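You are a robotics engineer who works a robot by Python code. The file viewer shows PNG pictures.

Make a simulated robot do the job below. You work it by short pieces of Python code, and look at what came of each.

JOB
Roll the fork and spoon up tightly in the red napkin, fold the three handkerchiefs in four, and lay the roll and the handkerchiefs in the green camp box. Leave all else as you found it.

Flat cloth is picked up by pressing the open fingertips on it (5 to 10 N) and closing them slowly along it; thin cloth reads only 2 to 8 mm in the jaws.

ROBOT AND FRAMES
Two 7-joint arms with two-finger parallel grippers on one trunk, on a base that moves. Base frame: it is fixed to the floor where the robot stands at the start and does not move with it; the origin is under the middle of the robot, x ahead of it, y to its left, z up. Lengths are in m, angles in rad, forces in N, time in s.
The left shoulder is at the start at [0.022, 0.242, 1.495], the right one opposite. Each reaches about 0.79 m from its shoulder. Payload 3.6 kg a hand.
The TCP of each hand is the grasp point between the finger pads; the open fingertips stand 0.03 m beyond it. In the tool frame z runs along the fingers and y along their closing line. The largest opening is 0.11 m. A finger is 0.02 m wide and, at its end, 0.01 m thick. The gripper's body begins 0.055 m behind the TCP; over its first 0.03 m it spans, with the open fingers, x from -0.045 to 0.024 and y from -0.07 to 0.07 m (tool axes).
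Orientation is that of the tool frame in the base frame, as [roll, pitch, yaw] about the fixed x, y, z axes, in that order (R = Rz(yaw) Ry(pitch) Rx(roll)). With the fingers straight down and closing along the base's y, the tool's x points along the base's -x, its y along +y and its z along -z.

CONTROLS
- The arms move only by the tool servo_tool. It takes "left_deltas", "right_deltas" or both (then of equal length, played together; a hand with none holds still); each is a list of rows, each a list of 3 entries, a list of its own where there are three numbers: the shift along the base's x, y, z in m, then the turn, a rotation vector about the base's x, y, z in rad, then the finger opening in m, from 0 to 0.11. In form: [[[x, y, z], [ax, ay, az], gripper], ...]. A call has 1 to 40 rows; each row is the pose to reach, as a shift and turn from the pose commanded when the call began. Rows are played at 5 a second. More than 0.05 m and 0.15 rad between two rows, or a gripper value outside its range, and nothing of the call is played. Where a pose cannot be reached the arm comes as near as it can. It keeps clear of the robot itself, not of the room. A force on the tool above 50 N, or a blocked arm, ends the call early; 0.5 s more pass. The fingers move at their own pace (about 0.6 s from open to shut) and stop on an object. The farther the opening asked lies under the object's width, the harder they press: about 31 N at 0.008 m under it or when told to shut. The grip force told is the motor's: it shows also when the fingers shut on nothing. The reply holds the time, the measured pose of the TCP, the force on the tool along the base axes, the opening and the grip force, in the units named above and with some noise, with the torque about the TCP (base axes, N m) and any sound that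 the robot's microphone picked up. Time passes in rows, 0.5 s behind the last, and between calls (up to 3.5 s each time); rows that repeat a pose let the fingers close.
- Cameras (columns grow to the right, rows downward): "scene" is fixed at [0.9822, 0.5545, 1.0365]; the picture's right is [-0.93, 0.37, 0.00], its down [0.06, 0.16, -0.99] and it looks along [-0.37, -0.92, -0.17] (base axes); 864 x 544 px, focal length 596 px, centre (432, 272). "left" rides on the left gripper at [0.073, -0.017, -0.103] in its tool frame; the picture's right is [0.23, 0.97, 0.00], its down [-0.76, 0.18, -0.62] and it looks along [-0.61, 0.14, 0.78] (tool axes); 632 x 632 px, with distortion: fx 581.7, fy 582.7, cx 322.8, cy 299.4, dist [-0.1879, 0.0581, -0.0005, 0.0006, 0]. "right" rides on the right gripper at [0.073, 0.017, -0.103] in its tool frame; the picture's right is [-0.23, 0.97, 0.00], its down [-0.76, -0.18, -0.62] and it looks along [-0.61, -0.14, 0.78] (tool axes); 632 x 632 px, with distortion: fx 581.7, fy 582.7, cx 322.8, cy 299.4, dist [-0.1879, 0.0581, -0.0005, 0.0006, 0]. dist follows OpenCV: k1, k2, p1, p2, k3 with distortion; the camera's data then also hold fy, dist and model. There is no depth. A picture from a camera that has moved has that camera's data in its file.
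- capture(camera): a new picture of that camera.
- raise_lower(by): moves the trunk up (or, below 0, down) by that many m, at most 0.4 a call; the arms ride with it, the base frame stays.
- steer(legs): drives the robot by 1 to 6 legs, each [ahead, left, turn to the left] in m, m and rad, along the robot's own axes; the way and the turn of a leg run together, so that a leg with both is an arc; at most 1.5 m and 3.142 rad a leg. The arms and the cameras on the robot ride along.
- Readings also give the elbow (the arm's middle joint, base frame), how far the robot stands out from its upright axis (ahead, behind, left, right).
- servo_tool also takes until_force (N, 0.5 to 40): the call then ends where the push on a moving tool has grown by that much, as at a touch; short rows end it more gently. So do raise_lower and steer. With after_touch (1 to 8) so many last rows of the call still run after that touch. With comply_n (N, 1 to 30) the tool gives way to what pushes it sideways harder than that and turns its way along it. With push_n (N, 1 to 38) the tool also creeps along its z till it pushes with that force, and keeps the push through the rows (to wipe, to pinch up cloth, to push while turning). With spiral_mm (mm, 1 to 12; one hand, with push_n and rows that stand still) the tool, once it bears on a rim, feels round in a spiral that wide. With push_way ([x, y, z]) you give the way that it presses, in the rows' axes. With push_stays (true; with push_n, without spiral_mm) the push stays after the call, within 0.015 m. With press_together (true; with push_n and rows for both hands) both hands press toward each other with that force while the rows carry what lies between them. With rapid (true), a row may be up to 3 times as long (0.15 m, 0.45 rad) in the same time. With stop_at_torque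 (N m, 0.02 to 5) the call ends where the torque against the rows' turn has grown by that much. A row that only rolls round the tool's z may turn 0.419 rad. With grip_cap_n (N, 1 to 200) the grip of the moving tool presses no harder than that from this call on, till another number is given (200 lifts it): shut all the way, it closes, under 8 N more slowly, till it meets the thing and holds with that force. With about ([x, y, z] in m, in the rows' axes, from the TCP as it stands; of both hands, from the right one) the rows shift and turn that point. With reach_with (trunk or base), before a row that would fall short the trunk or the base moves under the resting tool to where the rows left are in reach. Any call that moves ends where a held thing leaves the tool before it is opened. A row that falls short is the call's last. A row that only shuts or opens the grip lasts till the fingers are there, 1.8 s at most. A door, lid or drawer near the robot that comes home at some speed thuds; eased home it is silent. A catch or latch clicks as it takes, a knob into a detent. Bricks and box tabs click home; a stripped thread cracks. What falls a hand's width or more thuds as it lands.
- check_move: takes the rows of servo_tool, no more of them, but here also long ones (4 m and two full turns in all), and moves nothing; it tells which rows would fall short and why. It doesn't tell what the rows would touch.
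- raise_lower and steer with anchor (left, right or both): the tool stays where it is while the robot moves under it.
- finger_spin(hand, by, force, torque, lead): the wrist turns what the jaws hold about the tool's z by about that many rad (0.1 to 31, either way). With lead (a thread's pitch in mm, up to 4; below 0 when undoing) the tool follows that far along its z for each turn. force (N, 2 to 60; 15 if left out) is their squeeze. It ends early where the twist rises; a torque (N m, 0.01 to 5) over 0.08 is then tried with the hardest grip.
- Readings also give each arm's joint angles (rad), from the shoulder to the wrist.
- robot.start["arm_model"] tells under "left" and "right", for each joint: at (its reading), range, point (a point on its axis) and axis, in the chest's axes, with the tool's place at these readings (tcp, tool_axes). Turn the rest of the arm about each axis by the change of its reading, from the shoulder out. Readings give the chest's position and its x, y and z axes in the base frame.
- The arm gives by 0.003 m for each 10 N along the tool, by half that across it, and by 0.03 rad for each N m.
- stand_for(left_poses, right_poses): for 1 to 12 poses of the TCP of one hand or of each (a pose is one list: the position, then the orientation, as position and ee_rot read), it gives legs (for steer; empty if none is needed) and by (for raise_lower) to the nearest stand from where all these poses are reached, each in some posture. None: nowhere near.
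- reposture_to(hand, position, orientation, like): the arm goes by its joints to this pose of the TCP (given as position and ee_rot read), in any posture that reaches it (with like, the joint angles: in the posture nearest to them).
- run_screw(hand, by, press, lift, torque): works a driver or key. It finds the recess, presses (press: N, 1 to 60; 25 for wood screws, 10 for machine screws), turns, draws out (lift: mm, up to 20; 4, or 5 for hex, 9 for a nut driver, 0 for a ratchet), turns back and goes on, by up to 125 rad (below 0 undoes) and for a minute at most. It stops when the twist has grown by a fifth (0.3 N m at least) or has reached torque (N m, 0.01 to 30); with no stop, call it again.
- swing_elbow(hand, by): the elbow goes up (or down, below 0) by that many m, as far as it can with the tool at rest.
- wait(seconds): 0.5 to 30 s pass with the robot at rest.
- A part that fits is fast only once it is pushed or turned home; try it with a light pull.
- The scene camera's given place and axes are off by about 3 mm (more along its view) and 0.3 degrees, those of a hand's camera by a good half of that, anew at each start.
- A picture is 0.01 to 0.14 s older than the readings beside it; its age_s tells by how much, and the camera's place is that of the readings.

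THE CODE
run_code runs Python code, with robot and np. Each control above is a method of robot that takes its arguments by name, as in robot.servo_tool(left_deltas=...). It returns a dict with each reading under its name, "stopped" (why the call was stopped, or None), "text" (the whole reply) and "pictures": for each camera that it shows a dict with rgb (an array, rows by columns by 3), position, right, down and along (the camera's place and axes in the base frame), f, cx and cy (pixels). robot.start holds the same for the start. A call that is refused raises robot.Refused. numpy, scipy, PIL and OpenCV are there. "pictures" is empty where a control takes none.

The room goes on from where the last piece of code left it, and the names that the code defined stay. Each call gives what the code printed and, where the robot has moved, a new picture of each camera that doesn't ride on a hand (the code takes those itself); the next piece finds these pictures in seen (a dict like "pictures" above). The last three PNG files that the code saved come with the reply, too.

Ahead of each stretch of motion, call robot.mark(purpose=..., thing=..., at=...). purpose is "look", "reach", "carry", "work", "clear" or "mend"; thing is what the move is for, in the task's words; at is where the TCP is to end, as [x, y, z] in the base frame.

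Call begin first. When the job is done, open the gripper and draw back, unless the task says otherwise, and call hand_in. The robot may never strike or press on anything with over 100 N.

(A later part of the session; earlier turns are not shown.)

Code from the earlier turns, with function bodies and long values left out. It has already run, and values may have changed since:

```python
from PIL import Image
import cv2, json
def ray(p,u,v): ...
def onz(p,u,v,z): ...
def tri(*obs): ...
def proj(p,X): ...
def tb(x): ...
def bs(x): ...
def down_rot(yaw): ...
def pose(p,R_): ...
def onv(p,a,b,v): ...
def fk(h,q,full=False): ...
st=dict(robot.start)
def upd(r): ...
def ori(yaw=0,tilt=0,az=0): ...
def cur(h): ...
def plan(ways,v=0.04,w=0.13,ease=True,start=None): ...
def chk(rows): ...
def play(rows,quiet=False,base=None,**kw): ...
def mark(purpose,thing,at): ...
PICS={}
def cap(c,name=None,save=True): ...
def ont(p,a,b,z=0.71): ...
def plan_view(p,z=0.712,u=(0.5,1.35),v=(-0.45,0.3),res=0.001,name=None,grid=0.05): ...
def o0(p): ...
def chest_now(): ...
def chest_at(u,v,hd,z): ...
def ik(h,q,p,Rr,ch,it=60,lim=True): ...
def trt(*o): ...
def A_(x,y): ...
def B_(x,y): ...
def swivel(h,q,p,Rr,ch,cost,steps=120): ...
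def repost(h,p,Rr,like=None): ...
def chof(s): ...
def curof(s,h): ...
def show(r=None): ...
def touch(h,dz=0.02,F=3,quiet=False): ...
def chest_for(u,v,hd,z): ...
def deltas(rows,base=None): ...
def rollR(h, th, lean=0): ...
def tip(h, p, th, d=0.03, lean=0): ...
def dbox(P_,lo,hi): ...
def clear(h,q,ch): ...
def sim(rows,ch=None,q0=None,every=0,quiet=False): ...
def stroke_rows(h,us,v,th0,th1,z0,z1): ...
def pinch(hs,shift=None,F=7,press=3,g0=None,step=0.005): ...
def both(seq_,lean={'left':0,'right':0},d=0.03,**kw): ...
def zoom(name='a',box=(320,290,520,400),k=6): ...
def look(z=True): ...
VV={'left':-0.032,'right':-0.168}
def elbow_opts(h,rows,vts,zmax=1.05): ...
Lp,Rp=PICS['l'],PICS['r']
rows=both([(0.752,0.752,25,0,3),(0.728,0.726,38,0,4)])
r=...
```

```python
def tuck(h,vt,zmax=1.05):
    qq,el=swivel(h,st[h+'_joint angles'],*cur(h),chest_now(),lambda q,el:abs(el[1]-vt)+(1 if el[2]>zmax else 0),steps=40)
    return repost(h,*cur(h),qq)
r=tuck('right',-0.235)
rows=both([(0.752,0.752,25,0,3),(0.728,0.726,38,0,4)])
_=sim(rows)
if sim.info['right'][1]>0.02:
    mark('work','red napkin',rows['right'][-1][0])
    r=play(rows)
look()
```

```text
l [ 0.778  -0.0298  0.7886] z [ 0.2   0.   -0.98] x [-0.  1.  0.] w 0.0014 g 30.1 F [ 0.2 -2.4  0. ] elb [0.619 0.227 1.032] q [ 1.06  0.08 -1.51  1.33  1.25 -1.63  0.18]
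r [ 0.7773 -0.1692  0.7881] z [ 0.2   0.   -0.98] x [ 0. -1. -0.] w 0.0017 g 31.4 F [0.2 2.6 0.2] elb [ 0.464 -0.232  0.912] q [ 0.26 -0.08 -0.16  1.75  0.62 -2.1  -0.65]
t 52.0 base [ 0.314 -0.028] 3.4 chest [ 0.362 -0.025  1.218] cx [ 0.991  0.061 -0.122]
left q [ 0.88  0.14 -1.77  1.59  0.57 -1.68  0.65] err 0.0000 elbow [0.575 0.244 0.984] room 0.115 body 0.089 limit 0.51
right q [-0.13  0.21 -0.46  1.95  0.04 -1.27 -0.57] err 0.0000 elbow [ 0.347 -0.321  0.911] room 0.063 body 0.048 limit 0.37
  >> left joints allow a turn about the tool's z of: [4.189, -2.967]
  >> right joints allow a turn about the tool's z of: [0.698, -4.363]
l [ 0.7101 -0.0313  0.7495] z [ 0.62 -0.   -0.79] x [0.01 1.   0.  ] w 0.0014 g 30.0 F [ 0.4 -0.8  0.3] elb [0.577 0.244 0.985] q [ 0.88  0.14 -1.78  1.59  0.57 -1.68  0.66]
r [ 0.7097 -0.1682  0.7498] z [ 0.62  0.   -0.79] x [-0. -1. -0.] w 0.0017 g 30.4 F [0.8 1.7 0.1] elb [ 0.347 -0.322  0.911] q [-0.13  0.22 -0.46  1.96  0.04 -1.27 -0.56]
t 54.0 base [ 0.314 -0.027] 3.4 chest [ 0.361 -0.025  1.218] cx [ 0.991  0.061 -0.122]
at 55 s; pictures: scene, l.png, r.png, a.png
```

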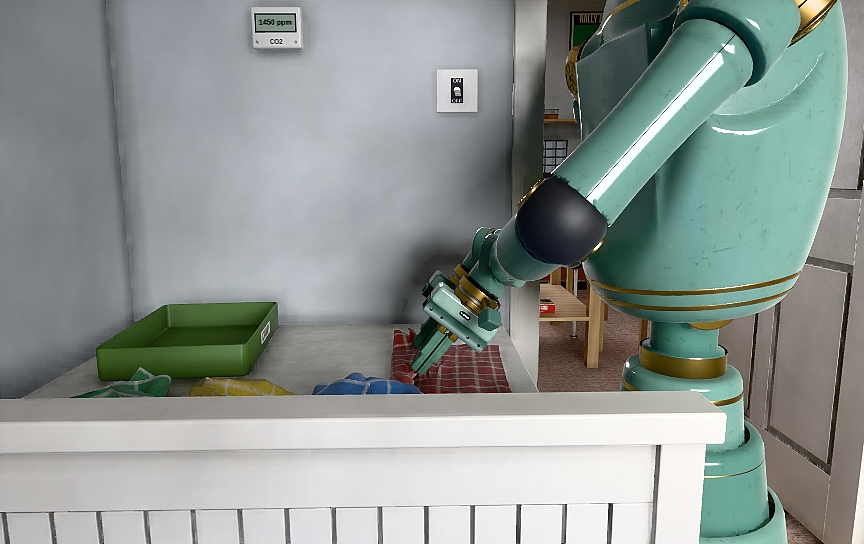

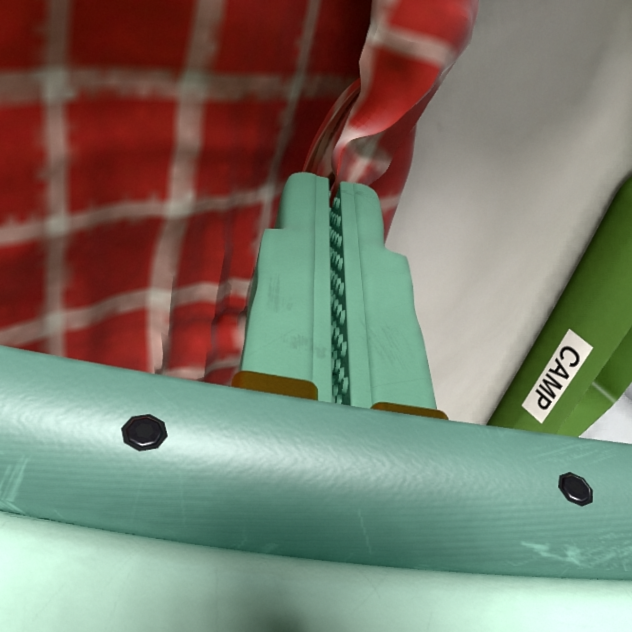

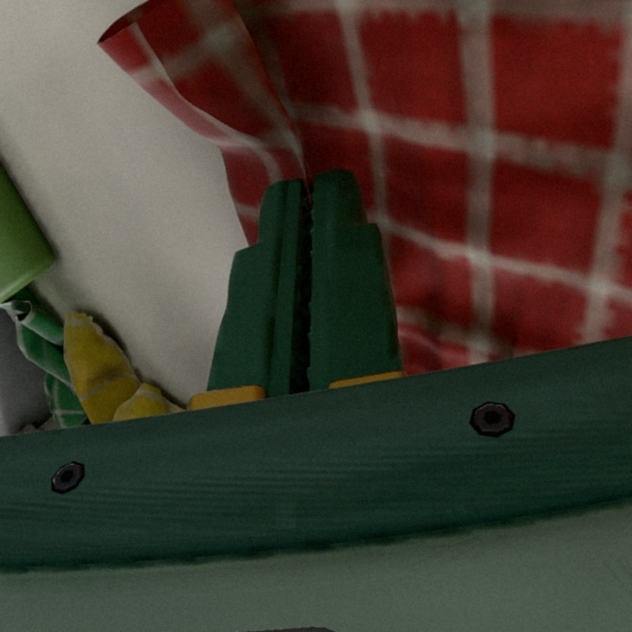

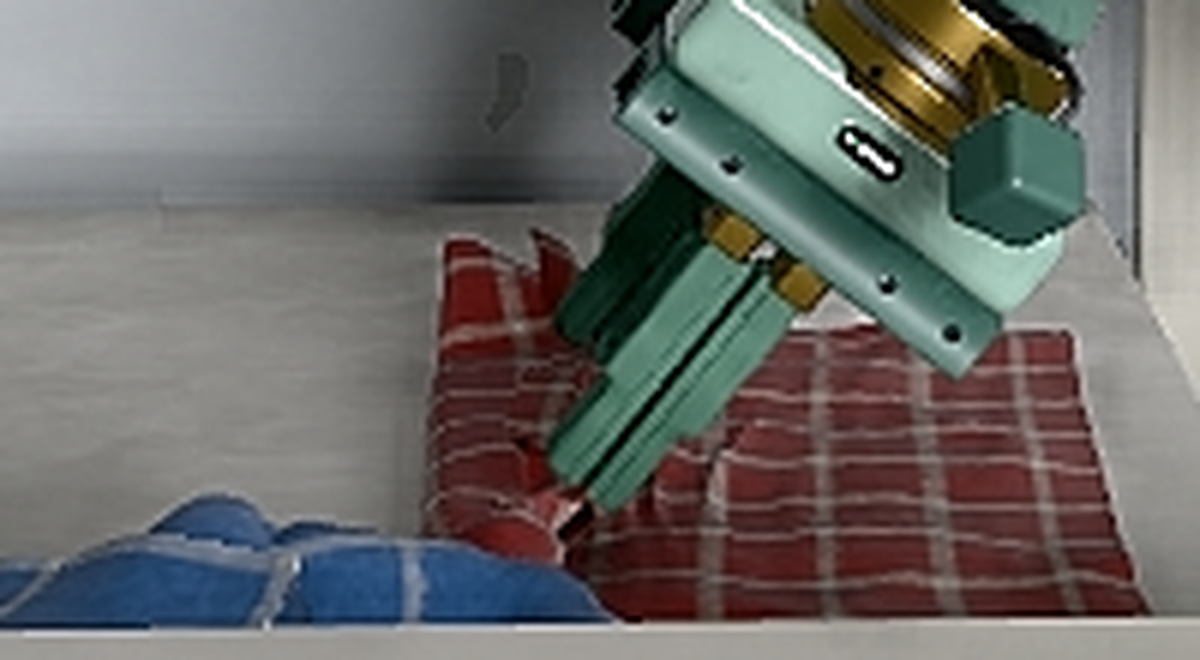

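```python
mark('clear','red napkin',[0.745,-0.168,0.80])
rows=both([(0.726,0.727,38,0.012,1),(0.722,0.730,38,0.02,1),(0.708,0.738,38,0.022,2),(0.712,0.765,25,0.04,2),(0.75,0.775,3,0.066,4)])
_=sim(rows)
if sim.info['right'][1]>0.02:
    r=play(rows)
look()
```

```text
left q [ 1.04  0.08 -1.44  1.38  1.44 -1.81  0.22] err 0.0002 elbow [0.617 0.229 1.028] room 0.113 body 0.070 limit 0.48
right q [ 0.25 -0.23 -0.05  1.8   0.68 -2.41 -0.6 ] err 0.0001 elbow [ 0.46  -0.19   0.918] room 0.063 body 0.013 limit 0.18
  >> left joints allow a turn about the tool's z of: [3.142, -2.793]
  >> right joints allow a turn about the tool's z of: [0.0, -2.967]
l [ 0.7484 -0.0311  0.8049] z [ 0.05  0.   -1.  ] x [0. 1. 0.] w 0.0665 g 0.0 F [ 0.3 -0.1  0.4] elb [0.615 0.228 1.027] q [ 1.03  0.08 -1.42  1.38  1.44 -1.83  0.22]
r [ 0.7482 -0.1681  0.8051] z [ 0.06 -0.   -1.  ] x [ 0. -1.  0.] w 0.066 g 0.0 F [-0.2 -0.2  0.3] elb [ 0.464 -0.218  0.914] q [ 0.26 -0.12 -0.14  1.8   0.82 -2.45 -0.46]
t 57.8 base [ 0.314 -0.027] 3.4 chest [ 0.361 -0.025  1.218] cx [ 0.991  0.061 -0.122]
at 58 s; pictures: scene, l.png, r.png, a.png
```

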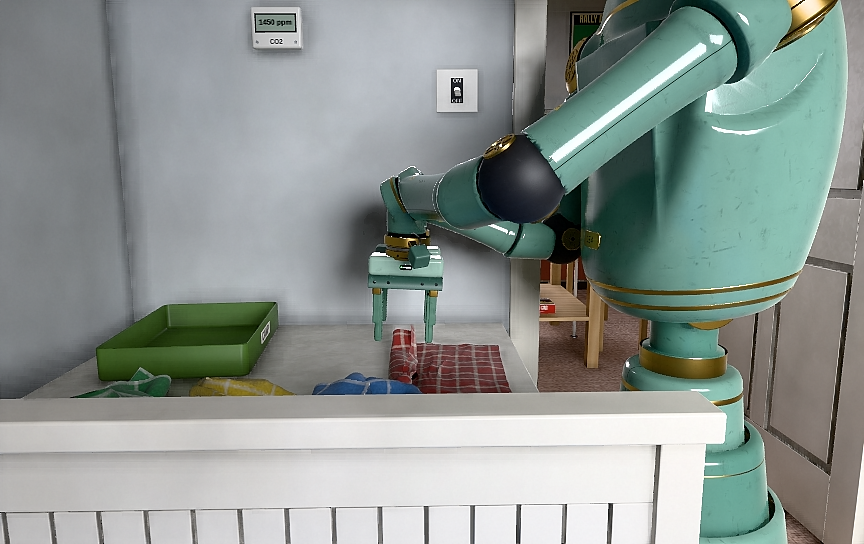

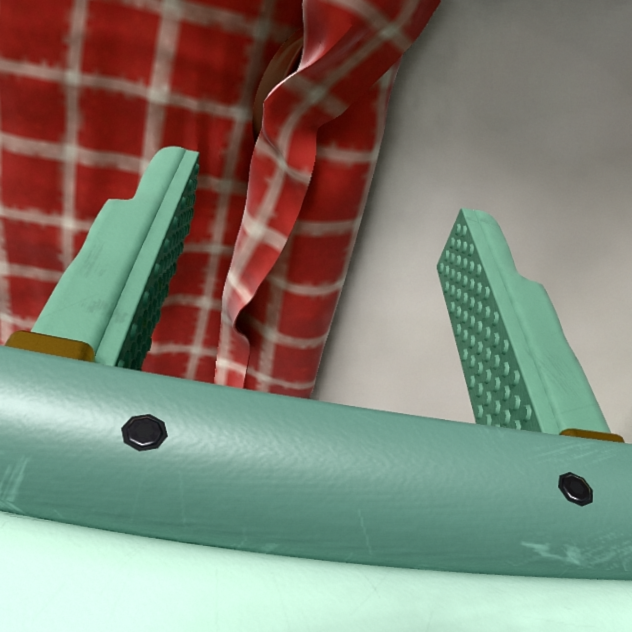

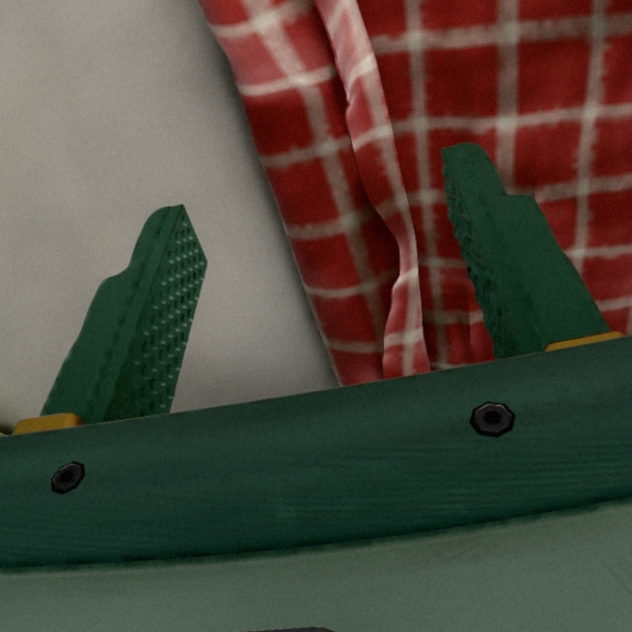

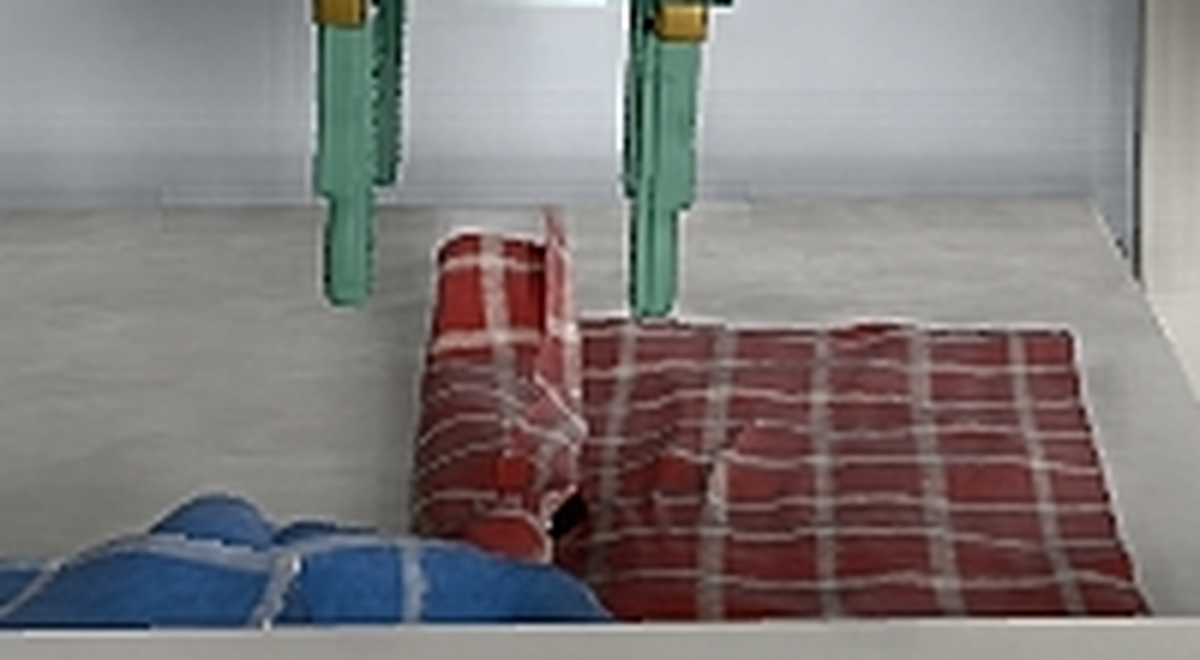

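```python
Sz=PICS['sz'];Lp,Rp=PICS['l'],PICS['r']
def Zs(x,y,box=(320,290),k=6): return (box[0]+x/k-0.5,box[1]+y/k-0.5)
for nm,(x,y),v_ in [('right end top',(480,235),-0.225),('lip tip right',(550,210),-0.235),('far side',(418,480),-0.05),('lip mid',(585,432),-0.09),('lip',(535,375),-0.10),('gap',(570,515),-0.03),('left corner',(510,515),0.02),('tail right',(1072,332),-0.236)]:
    print(nm,onv(Sz,*Zs(x,y),v_))
print('kink',trt((Lp,236,322),(Rp,398,270),(Sz,*Zs(560,432))))
im=np.hstack([plan_view(Lp,0.73,(0.62,0.85),(-0.27,0.08),0.0005,grid=0.02),plan_view(Rp,0.73,(0.62,0.85),(-0.27,0.08),0.0005,grid=0.02)])
Image.fromarray(im).save('a.png')
Image.fromarray(Lp['rgb']).crop((150,0,470,400)).resize((960,1200),Image.LANCZOS).save('b.png')
```

```text
right end top [ 0.762 -0.225  0.742]
lip tip right [ 0.74  -0.235  0.748]
far side [ 0.773 -0.05   0.723]
lip mid [ 0.729 -0.09   0.722]
lip [ 0.743 -0.1    0.736]
gap [ 0.733 -0.03   0.72 ]
left corner [0.747 0.02  0.737]
tail right [ 0.574 -0.236  0.706]
kink (array([ 0.7367, -0.1111,  0.7228]), [0.0068, 0.004, 0.007])
at 58 s; pictures: a.png, b.png
```

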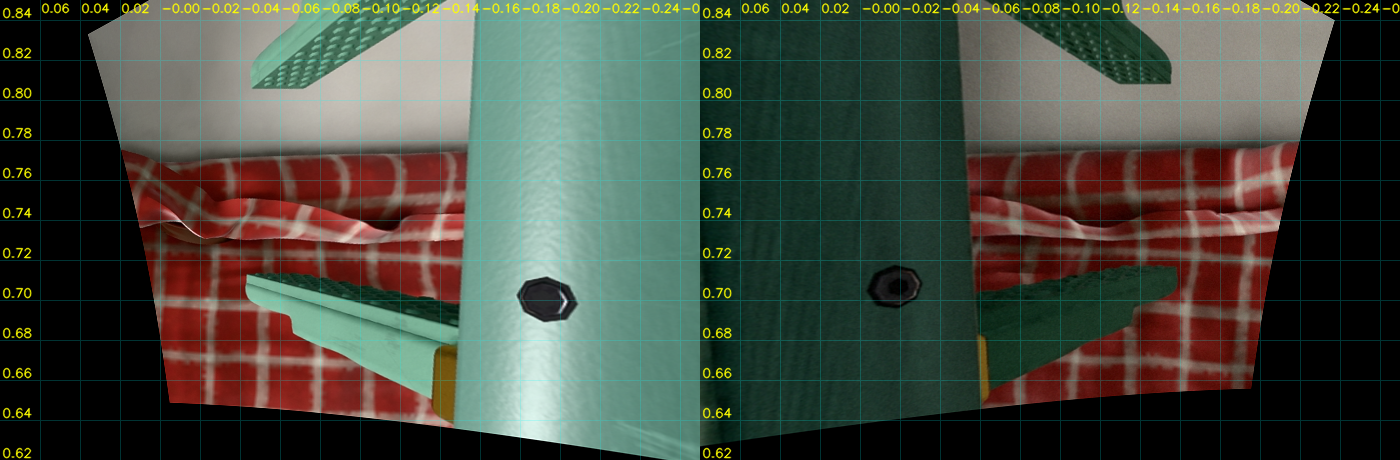

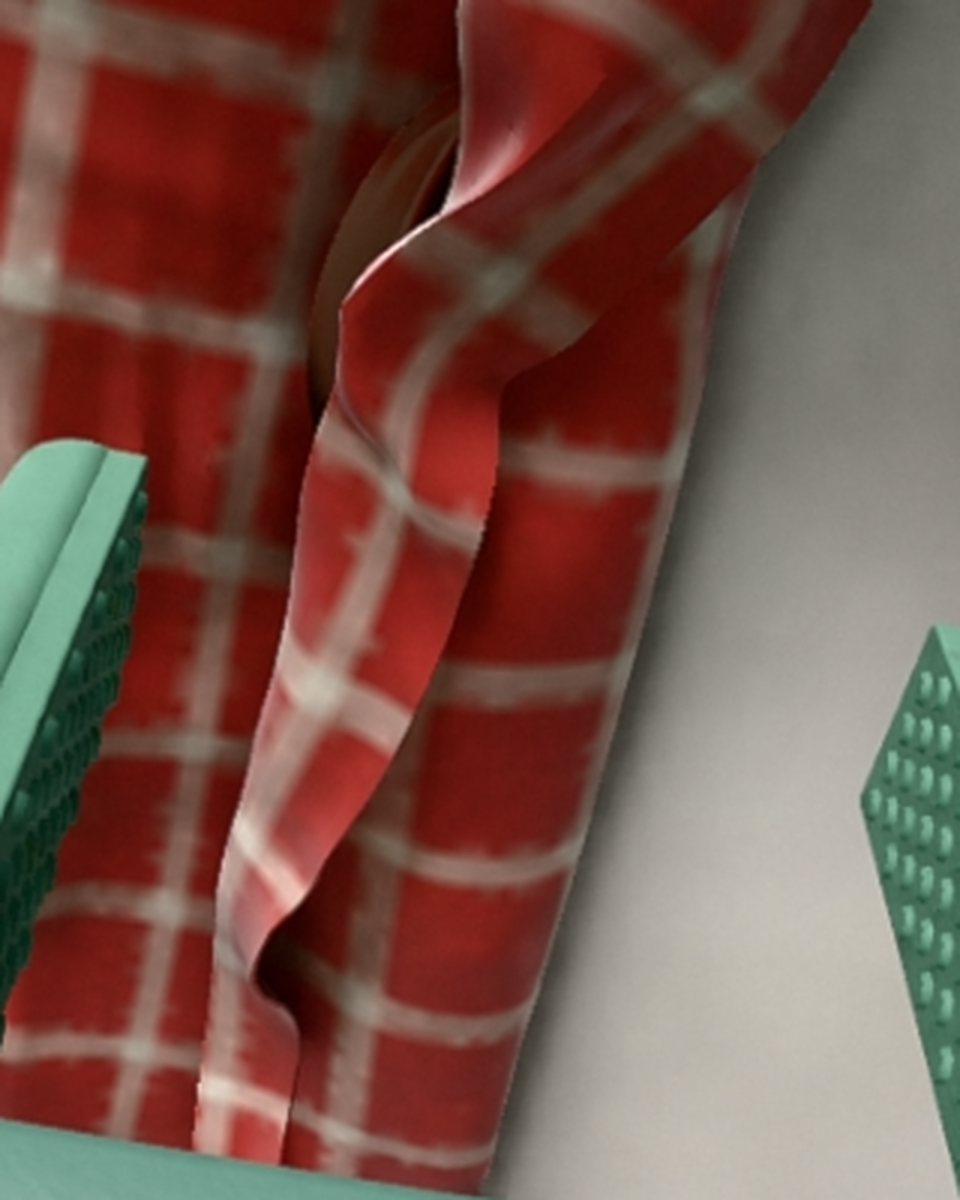

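```python
mark('work','red napkin',[0.755,-0.168,0.743])
VV={'left':-0.036,'right':-0.164}
rows=both([(0.803,0.750,0,0.066,3),(0.802,0.7325,0,0.066,2),(0.762,0.730,0,0.066,5),(0.754,0.724,0,0.066,2),(0.754,0.7135,0,0.066,2)])
_=sim(rows)
r=play(rows);look()
```

```text
left q [ 0.96 -0.02 -1.43  1.1   1.34 -1.64 -0.01] err 0.0002 elbow [0.602 0.198 1.01 ] room 0.151 body 0.092 limit 0.30
right q [ 0.3  -0.03 -0.22  1.56  0.77 -2.16 -0.53] err 0.0002 elbow [ 0.477 -0.246  0.914] room 0.086 body 0.053 limit 0.30
  >> left joints allow a turn about the tool's z of: [2.967, -3.142]
  >> right joints allow a turn about the tool's z of: [0.349, -2.793]
l [ 0.7539 -0.0366  0.7436] z [-0.  0. -1.] x [0. 1. 0.] w 0.0665 g 0.0 F [0.3 0.  0.4] elb [0.601 0.197 1.009] q [ 0.96 -0.02 -1.42  1.1   1.33 -1.64 -0.01]
r [ 0.7542 -0.1646  0.7439] z [ 0. -0. -1.] x [ 0. -1.  0.] w 0.066 g 0.0 F [-0.1 -0.   0.3] elb [ 0.477 -0.244  0.914] q [ 0.3  -0.03 -0.22  1.57  0.76 -2.17 -0.53]
t 61.1 base [ 0.314 -0.027] 3.4 chest [ 0.361 -0.025  1.218] cx [ 0.991  0.061 -0.121]
at 61 s; pictures: scene, l.png, r.png, a.png
```

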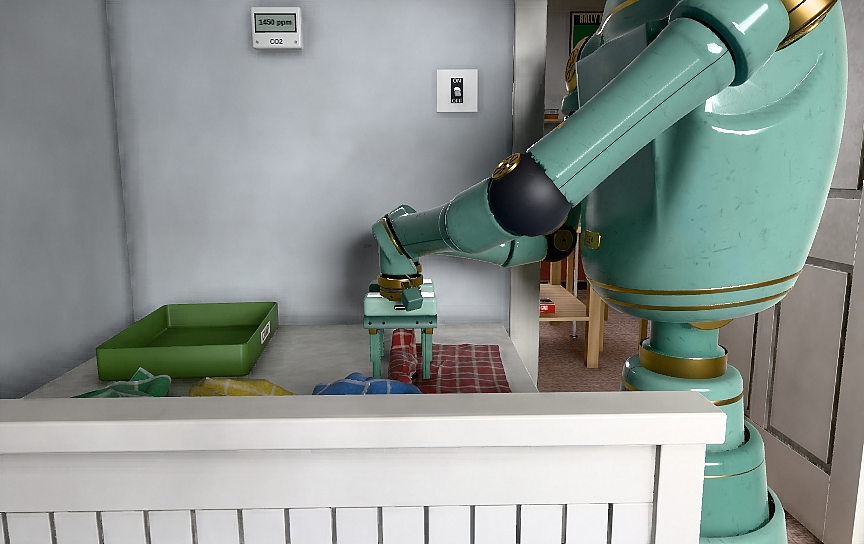

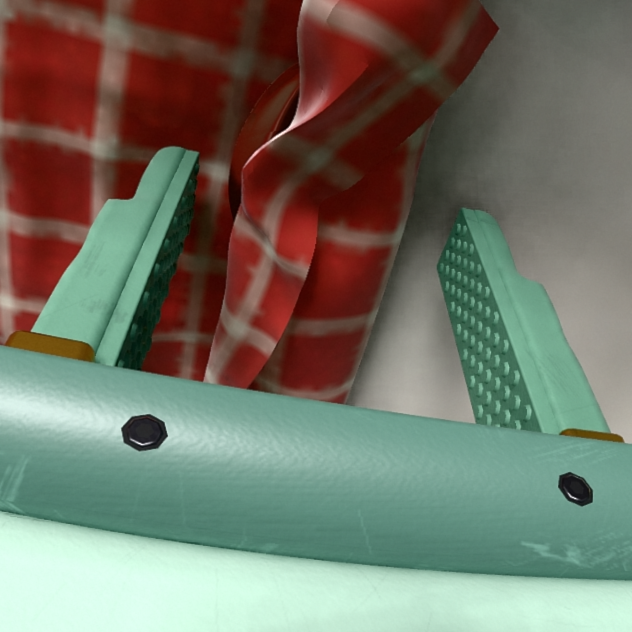

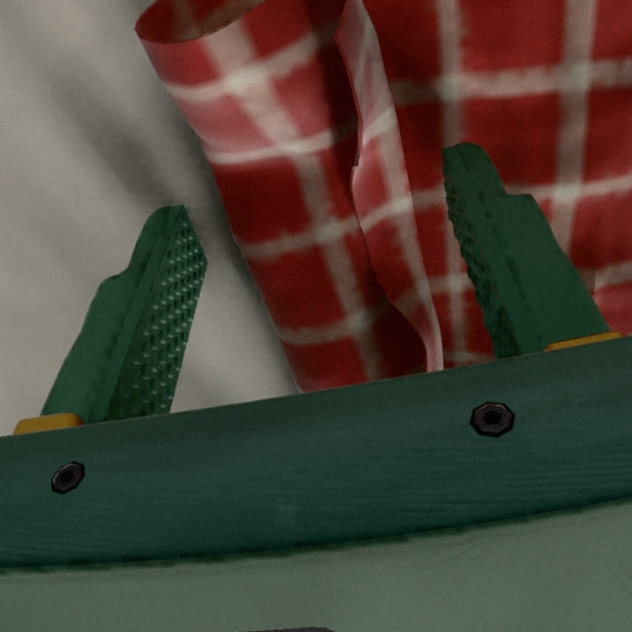

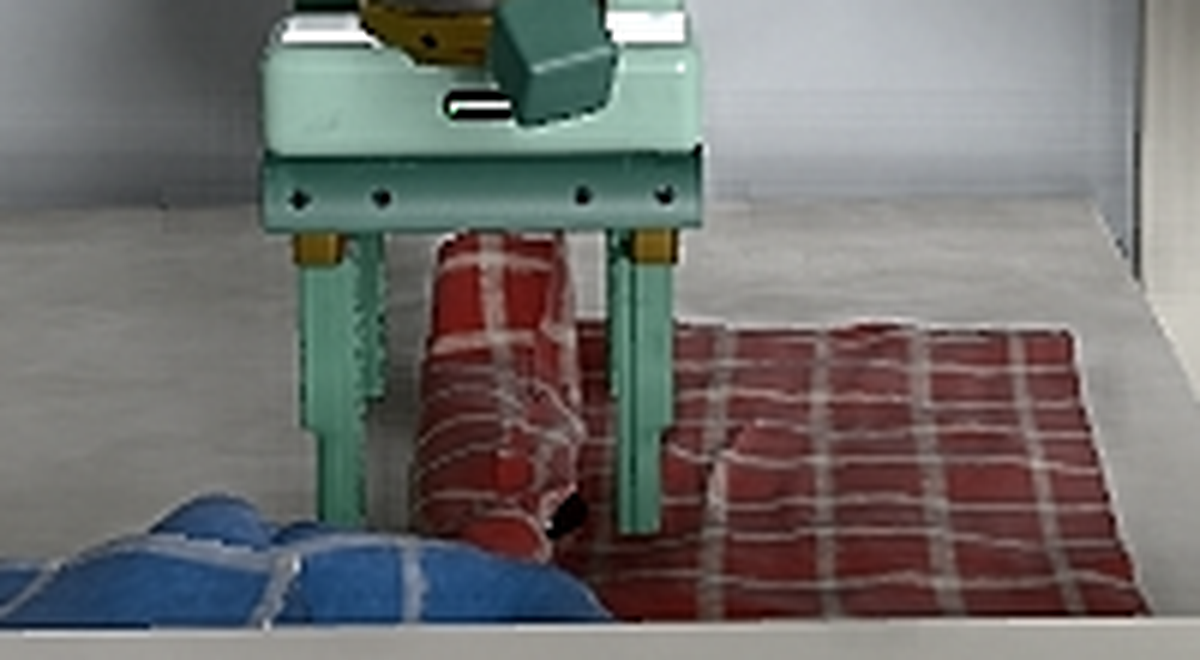

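```python
L2_,R2_=PICS['l'],PICS['r']
for nm,a,b in [('lip edge A',(310,177),(307,275)),('lip cross',(281,162),(270,252)),('lip cross2',(256,231),(236,328)),('corner cross',(314,94),(318,157)),('corner cross2',(388,31),(424,76)),('far side stripe',(375,157),(402,238)),('base cross',(189,105),(206,155))]:
    print(nm,trt((Lp,*a),(L2_,*b)))
for nm,a,b in [('top cross',(296,77),(236,84)),('top cross 2',(318,151),(298,147)),('lip',(383,130),(397,202))]:
    print(nm,trt((Rp,*a),(R2_,*b)))
im=np.vstack([np.hstack([plan_view(p_,0.727,(0.68,0.82),(-0.27,0.08),0.0005,grid=0.02) for p_ in pr]) for pr in [(Lp,Rp),(L2_,R2_)]])
Image.fromarray(im).save('a.png')
d=np.abs(Sz['rgb'].astype(int)-PICS['sz']['rgb'].astype(int)).sum(2)[320:395,380:430]
Image.fromarray(np.hstack([cv2.resize(x['rgb'][320:395,380:430],None,fx=12,fy=12,interpolation=cv2.INTER_LANCZOS4) for x in (Sz,PICS['sz'])])).save('b.png')
```

```text
lip edge A (array([ 0.7505, -0.041 ,  0.7384]), [0.0007, 0.0007])
lip cross (array([ 0.7411, -0.0408,  0.732 ]), [0.001, 0.001])
lip cross2 (array([ 0.7372, -0.0732,  0.7247]), [0.0003, 0.0003])
corner cross (array([ 0.748 , -0.0202,  0.7197]), [0.001, 0.001])
corner cross2 (array([0.7598, 0.0109, 0.7479]), [0.0006, 0.0006])
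far side stripe (array([ 0.7736, -0.0368,  0.7212]), [0.001, 0.001])
base cross (array([ 0.7078, -0.0591,  0.6509]), [0.0076, 0.0076])
top cross (array([ 0.7136, -0.2664,  0.9734]), [0.0057, 0.0057])
top cross 2 (array([ 0.6782, -0.3908,  1.2352]), [0.0085, 0.0085])
lip (array([ 0.7358, -0.156 ,  0.7028]), [0.0005, 0.0005])
at 61 s; pictures: a.png, b.png
```

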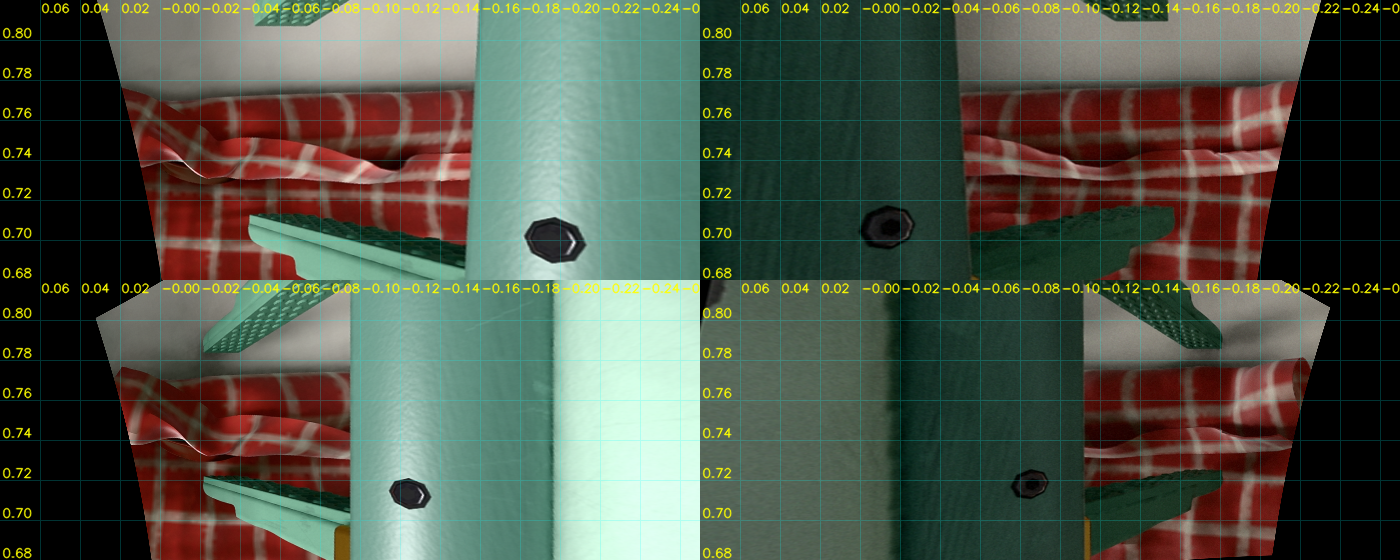

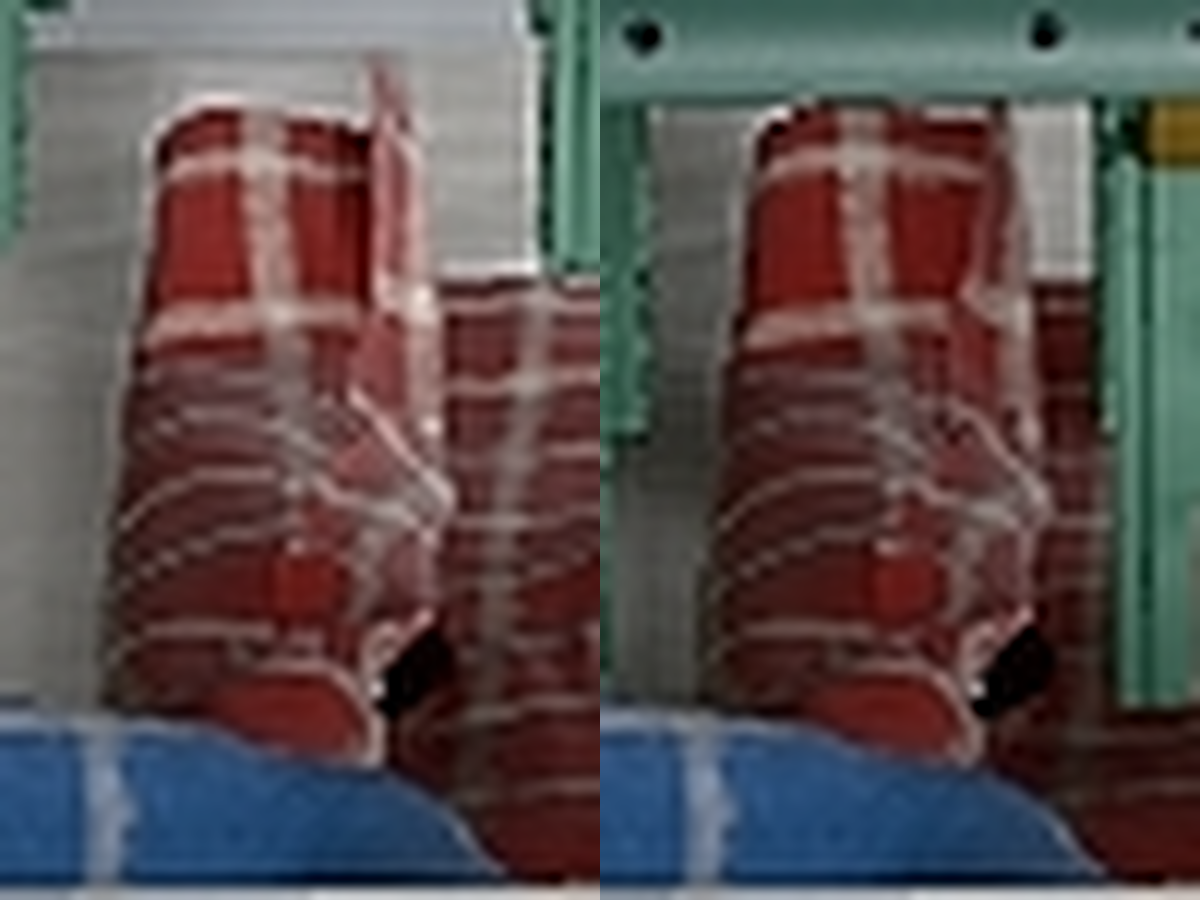

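```python
UC={'left':0.753,'right':0.759}
rows=plan({h:[(*tip(h,[UC[h],VV[h],0.7122],-2),0.058,1),(None,None,0.05,1),(None,None,0.04,1),(None,None,0.03,1),(None,None,0.0,1),(None,None,0.0,2)] for h in VV})
r=play(rows,grip_cap_n=16);look()
def both(seq_,lean={'left':0,'right':0},d=0.03,du={'left':0,'right':0},dv=0,**kw):
    return plan({h:[(*tip(h,[s_[0]+du[h],VV[h]+dv,s_[1]],s_[2],d,lean[h]),*s_[3:]) for s_ in seq_] for h in VV},**kw)
def lowest(p,Rr,g):
    M=Rr.as_matrix();pts=[[x,y,0.03] for x in(-.01,.01) for y in(-g/2-.01,g/2+.01)]+[[x,y,z] for x in(-.045,.024) for y in(-.072,.072) for z in(-0.055,-0.105)]+[[x,y,-0.2] for x in(-.05,.05) for y in(-.05,.05)]+[[0.095,y,z] for y in(-.04,.04) for z in(-0.09,-0.13)]
    W=np.array(pts)@M.T+p;return W[:4,2].min().round(4),W[4:,2].min().round(4)
rows=both([(0.755,0.728,20,0),(0.755,0.745,52,0),(0.765,0.80,88,0),(0.775,0.865,112,0)],d=0.018,du={'left':-0.003,'right':0.003})
_=sim(rows,every=3);chk(rows)
print([lowest(p,r_,0.043) for p,r_,g in rows['left'][::2]])
```

```text
>> left joints allow a turn about the tool's z of: [2.967, -3.142]
  >> right joints allow a turn about the tool's z of: [0.524, -2.793]
l [ 0.7536 -0.0355  0.7426] z [-0.03 -0.   -1.  ] x [ 0.  1. -0.] w 0.0388 g 15.4 F [-0.6  0.2  1.5] elb [0.601 0.195 1.01 ] q [ 0.96 -0.03 -1.4   1.07  1.36 -1.65 -0.04]
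r [ 0.7601 -0.1636  0.7417] z [-0.03  0.01 -1.  ] x [-0. -1. -0.] w 0.0265 g 14.0 F [ 0.4 -0.1  1.1] elb [ 0.488 -0.24   0.917] q [ 0.34 -0.04 -0.2   1.51  0.78 -2.19 -0.53]
t 64.2 base [ 0.314 -0.027] 3.4 chest [ 0.361 -0.025  1.218] cx [ 0.991  0.061 -0.121]
    0 [ 0.94  0.02 -1.46  1.2   1.22 -1.61  0.07] 0.0001 [0.597 0.21  1.004] 0.144 0.106
    3 [ 0.89  0.1  -1.59  1.44  0.77 -1.57  0.36] 0.0 [0.582 0.233 0.989] 0.124 0.114
    6 [ 0.82  0.12 -1.71  1.5   0.36 -1.62  0.6 ] 0.0 [0.563 0.237 0.973] 0.106 0.097
    9 [ 0.76  0.09 -1.81  1.43 -0.02 -1.73  0.83] 0.0 [0.547 0.229 0.96 ] 0.09 0.078
    12 [ 0.72  0.04 -1.87  1.28 -0.32 -1.88  1.04] 0.0 [0.535 0.214 0.952] 0.053 0.075
    15 [ 0.72  0.   -1.88  1.15 -0.51 -2.03  1.19] 0.0 [0.535 0.201 0.953] 0.035 0.081
left q [ 0.73 -0.01 -1.87  1.1  -0.56 -2.08  1.24] err 0.0001 elbow [0.537 0.197 0.954] room 0.033 body 0.075 limit 0.39
    0 [ 0.26  0.02 -0.27  1.62  0.7  -2.03 -0.56] 0.0 [ 0.466 -0.258  0.911] 0.074 0.066
    3 [ 0.09  0.18 -0.44  1.82  0.37 -1.56 -0.56] 0.0 [ 0.414 -0.307  0.906] 0.036 0.086
    6 [-0.04  0.27 -0.55  1.86 -0.09 -1.15 -0.44] 0.0 [ 0.377 -0.335  0.911] 0.038 0.097
    9 [-0.14  0.25 -0.55  1.78 -0.8  -0.79 -0.1 ] 0.0 [ 0.346 -0.332  0.914] 0.059 0.086
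    12 [-0.12  0.25 -0.59  1.64 -1.56 -0.82  0.6 ] 0.0 [ 0.348 -0.331  0.913] 0.053 0.089
    15 [-0.04  0.27 -0.65  1.53 -1.82 -1.09  0.98] 0.0 [ 0.374 -0.333  0.911] 0.035 0.097
right q [-0.    0.27 -0.66  1.5  -1.88 -1.18  1.07] err 0.0000 elbow [ 0.384 -0.332  0.91 ] room 0.032 body 0.066 limit 0.42
17 rows: every row is in reach
[(np.float64(0.7102), np.float64(0.791)), (np.float64(0.706), np.float64(0.772)), (np.float64(0.7056), np.float64(0.7552)), (np.float64(0.7093), np.float64(0.7399)), (np.float64(0.7188), np.float64(0.7275)), (np.float64(0.74), np.float64(0.7251)), (np.float64(0.7681), np.float64(0.7306)), (np.float64(0.8008), np.float64(0.7374)), (np.float64(0.8403), np.float64(0.737))]
at 64 s; pictures: scene, l.png, r.png, a.png
```

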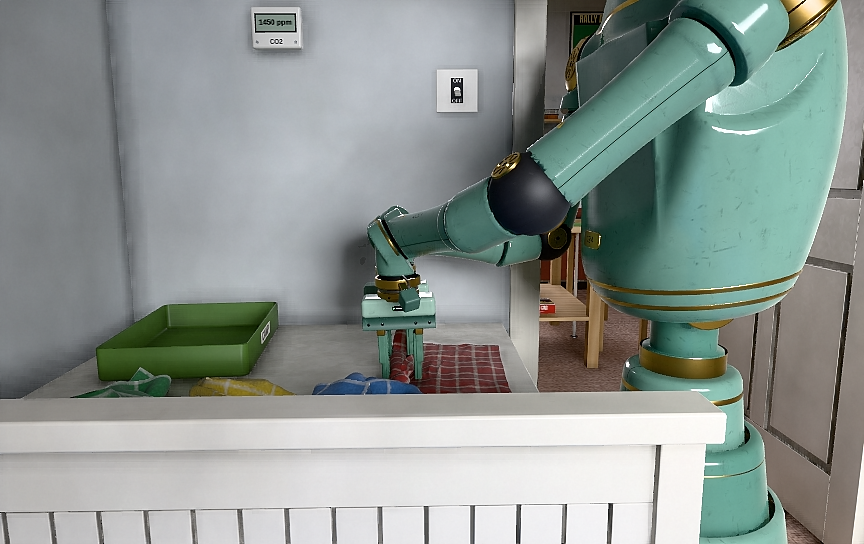

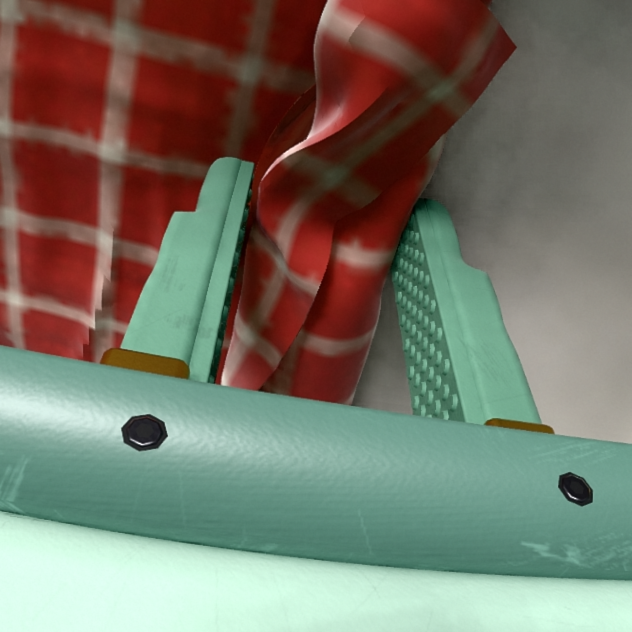

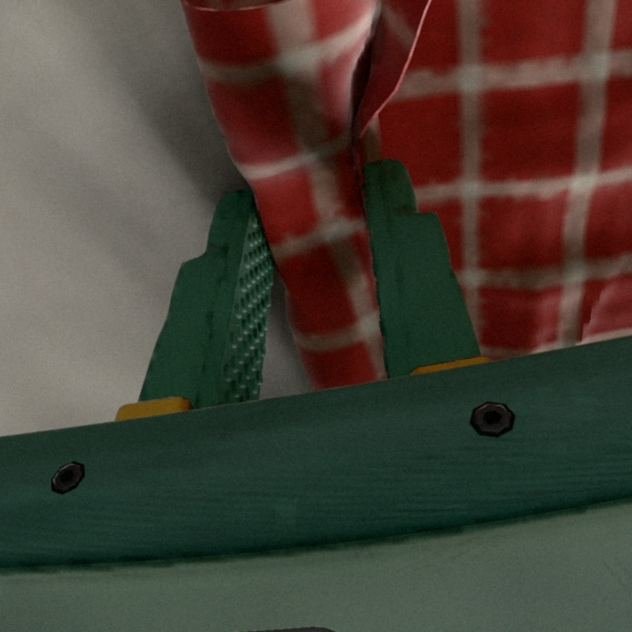

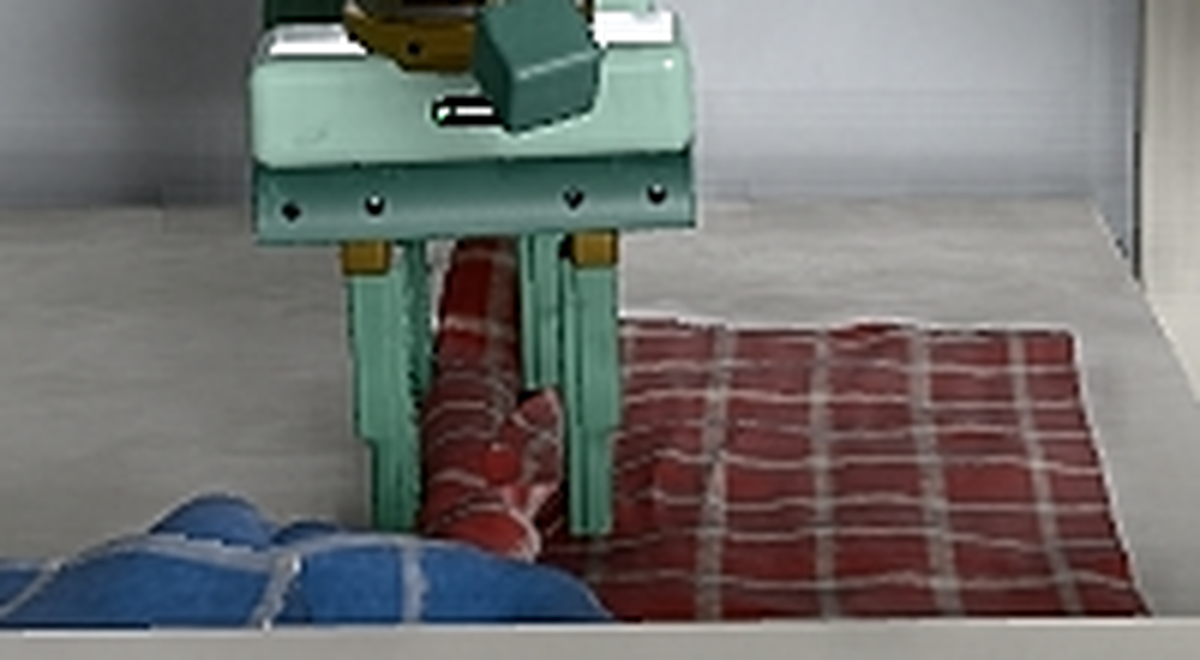

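```python
def floor_rows(rows,g=0.04,tipz=0.7125,bodyz=0.722):
    n=len(next(iter(rows.values())))
    for i in range(n):
        up=0
        for h in rows:
            p,r_,gg=rows[h][i];a,b=lowest(p,r_,max(g,gg));up=max(up,tipz-a,bodyz-b)
        for h in rows:
            p,r_,gg=rows[h][i];rows[h][i]=(p+[0,0,up],r_,gg)
    return rows
DU={'left':-0.003,'right':0.003}
rows=floor_rows(both([(0.755,0.734,20,0),(0.753,0.749,55,0)],d=0.018,du=DU,w=0.11))
_=sim(rows)
mark('work','red napkin',rows['right'][-1][0])
r=play(rows);look()
```

```text
left q [ 0.79  0.11 -1.76  1.49  0.19 -1.68  0.71] err 0.0000 elbow [0.555 0.235 0.966] room 0.098 body 0.084 limit 0.42
right q [-0.09  0.28 -0.57  1.85 -0.38 -0.97 -0.31] err 0.0000 elbow [ 0.36  -0.34   0.913] room 0.032 body 0.064 limit 0.40
  >> left joints allow a turn about the tool's z of: [4.363, -2.967]
  >> right joints allow a turn about the tool's z of: [1.047, -4.538]
l [ 0.7348 -0.0367  0.7588] z [ 0.82  0.   -0.57] x [0. 1. 0.] w 0.0388 g 15.0 F [-0.8  0.4 -1.4] elb [0.554 0.234 0.966] q [ 0.78  0.11 -1.76  1.49  0.18 -1.68  0.71]
r [ 0.741  -0.1636  0.76  ] z [ 0.82 -0.   -0.57] x [-0.01 -1.   -0.  ] w 0.0265 g 14.9 F [1.8 0.5 0.4] elb [ 0.36  -0.34   0.913] q [-0.09  0.28 -0.57  1.85 -0.39 -0.98 -0.3 ]
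t 66.6 base [ 0.314 -0.027] 3.4 chest [ 0.361 -0.025  1.218] cx [ 0.991  0.061 -0.121]
at 67 s; pictures: scene, l.png, r.png, a.png
```

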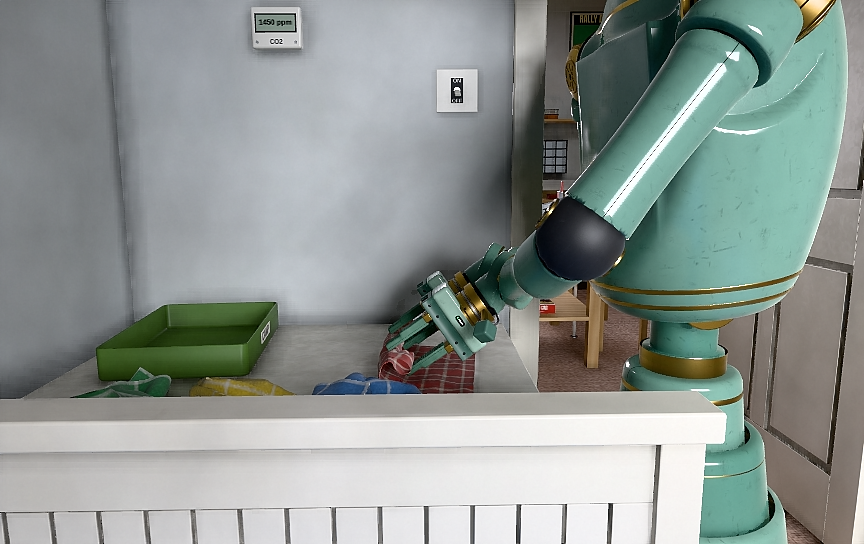

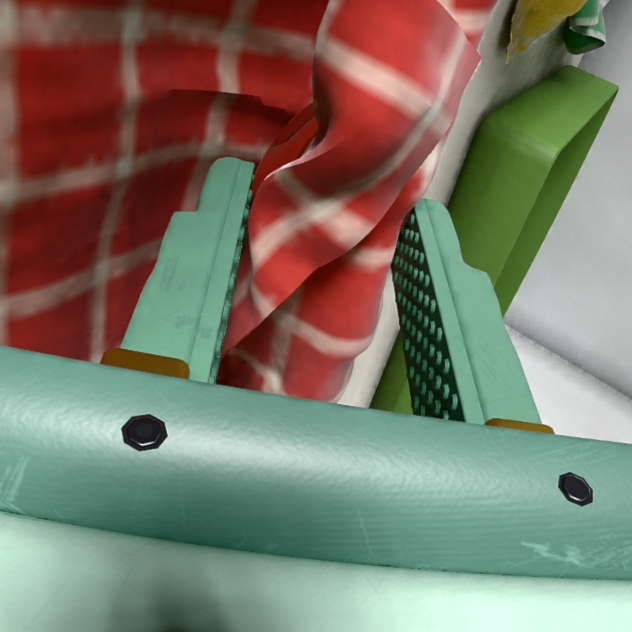

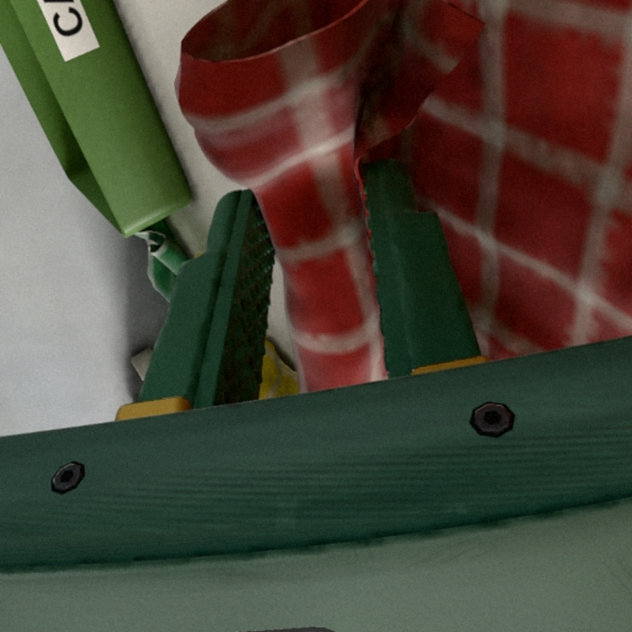

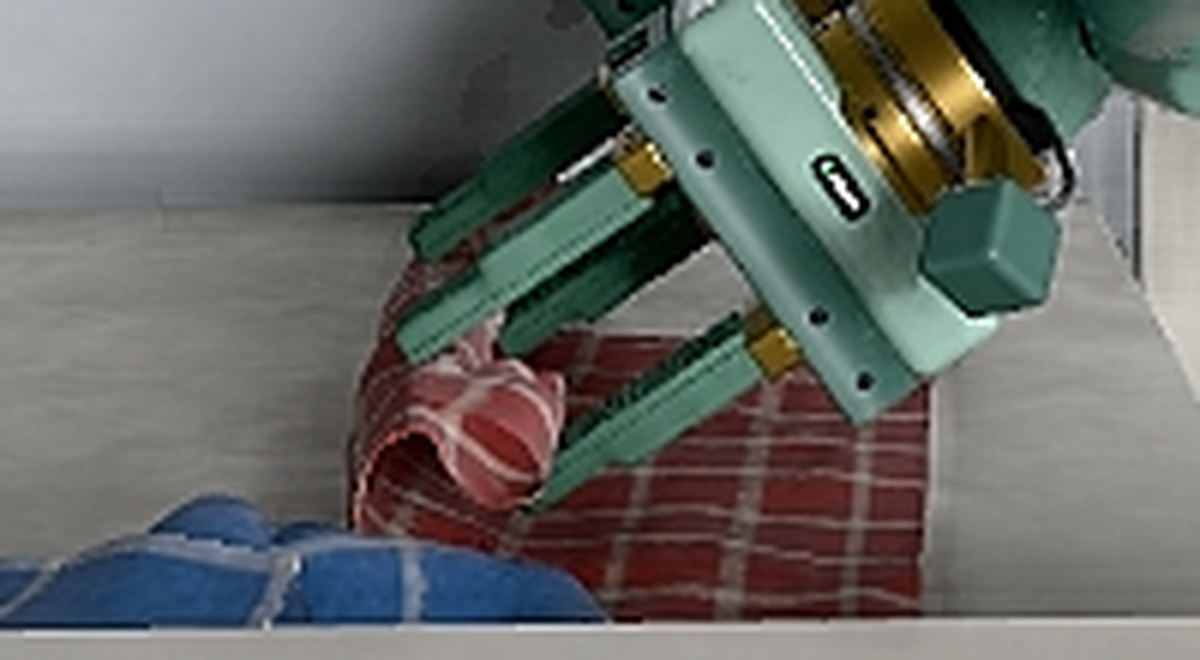

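```python
rows=floor_rows(both([(0.758,0.80,88,0),(0.765,0.868,114,0)],d=0.018,du=DU,w=0.12),bodyz=0.728)
_=sim(rows);chk(rows)
if min(sim.info[h][1] for h in VV)>0.015:
    mark('work','red napkin',rows['right'][-1][0])
    r=play(rows)
cap('left','l');cap('right','r');_=zoom(box=(320,220,560,400),k=5)
```

```text
left q [ 0.71 -0.01 -1.87  1.1  -0.58 -2.12  1.26] err 0.0000 elbow [0.533 0.196 0.952] room 0.029 body 0.072 limit 0.39
right q [-0.01  0.28 -0.68  1.49 -1.89 -1.23  1.11] err 0.0001 elbow [ 0.381 -0.334  0.91 ] room 0.029 body 0.083 limit 0.65
9 rows: every row is in reach
  >> left joints allow a turn about the tool's z of: [4.712, -2.269]
  >> right joints allow a turn about the tool's z of: [2.269, -3.665]
  >> stopped in row 6 (right hand): the held thing left the tool; the commanded pose is now the measured one
l [ 0.7374 -0.036   0.8035] z [ 1.   -0.01 -0.01] x [ 0.01  1.   -0.  ] w 0.0388 g 15.5 F [ 0.4  1.  -0.2] elb [0.531 0.215 0.951] q [ 0.71  0.05 -1.88  1.29 -0.34 -1.91  1.06]
r [ 0.7435 -0.1648  0.803 ] z [ 1.    0.   -0.01] x [ 0. -1.  0.] w 0.0071 g 0.1 F [ 1.3  1.2 -0.7] elb [ 0.348 -0.338  0.915] q [-0.13  0.28 -0.62  1.64 -1.57 -0.87  0.64]
t 68.2 base [ 0.314 -0.027] 3.4 chest [ 0.361 -0.025  1.218] cx [ 0.991  0.061 -0.121]
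at 69 s; pictures: scene, l.png, r.png, a.png
```

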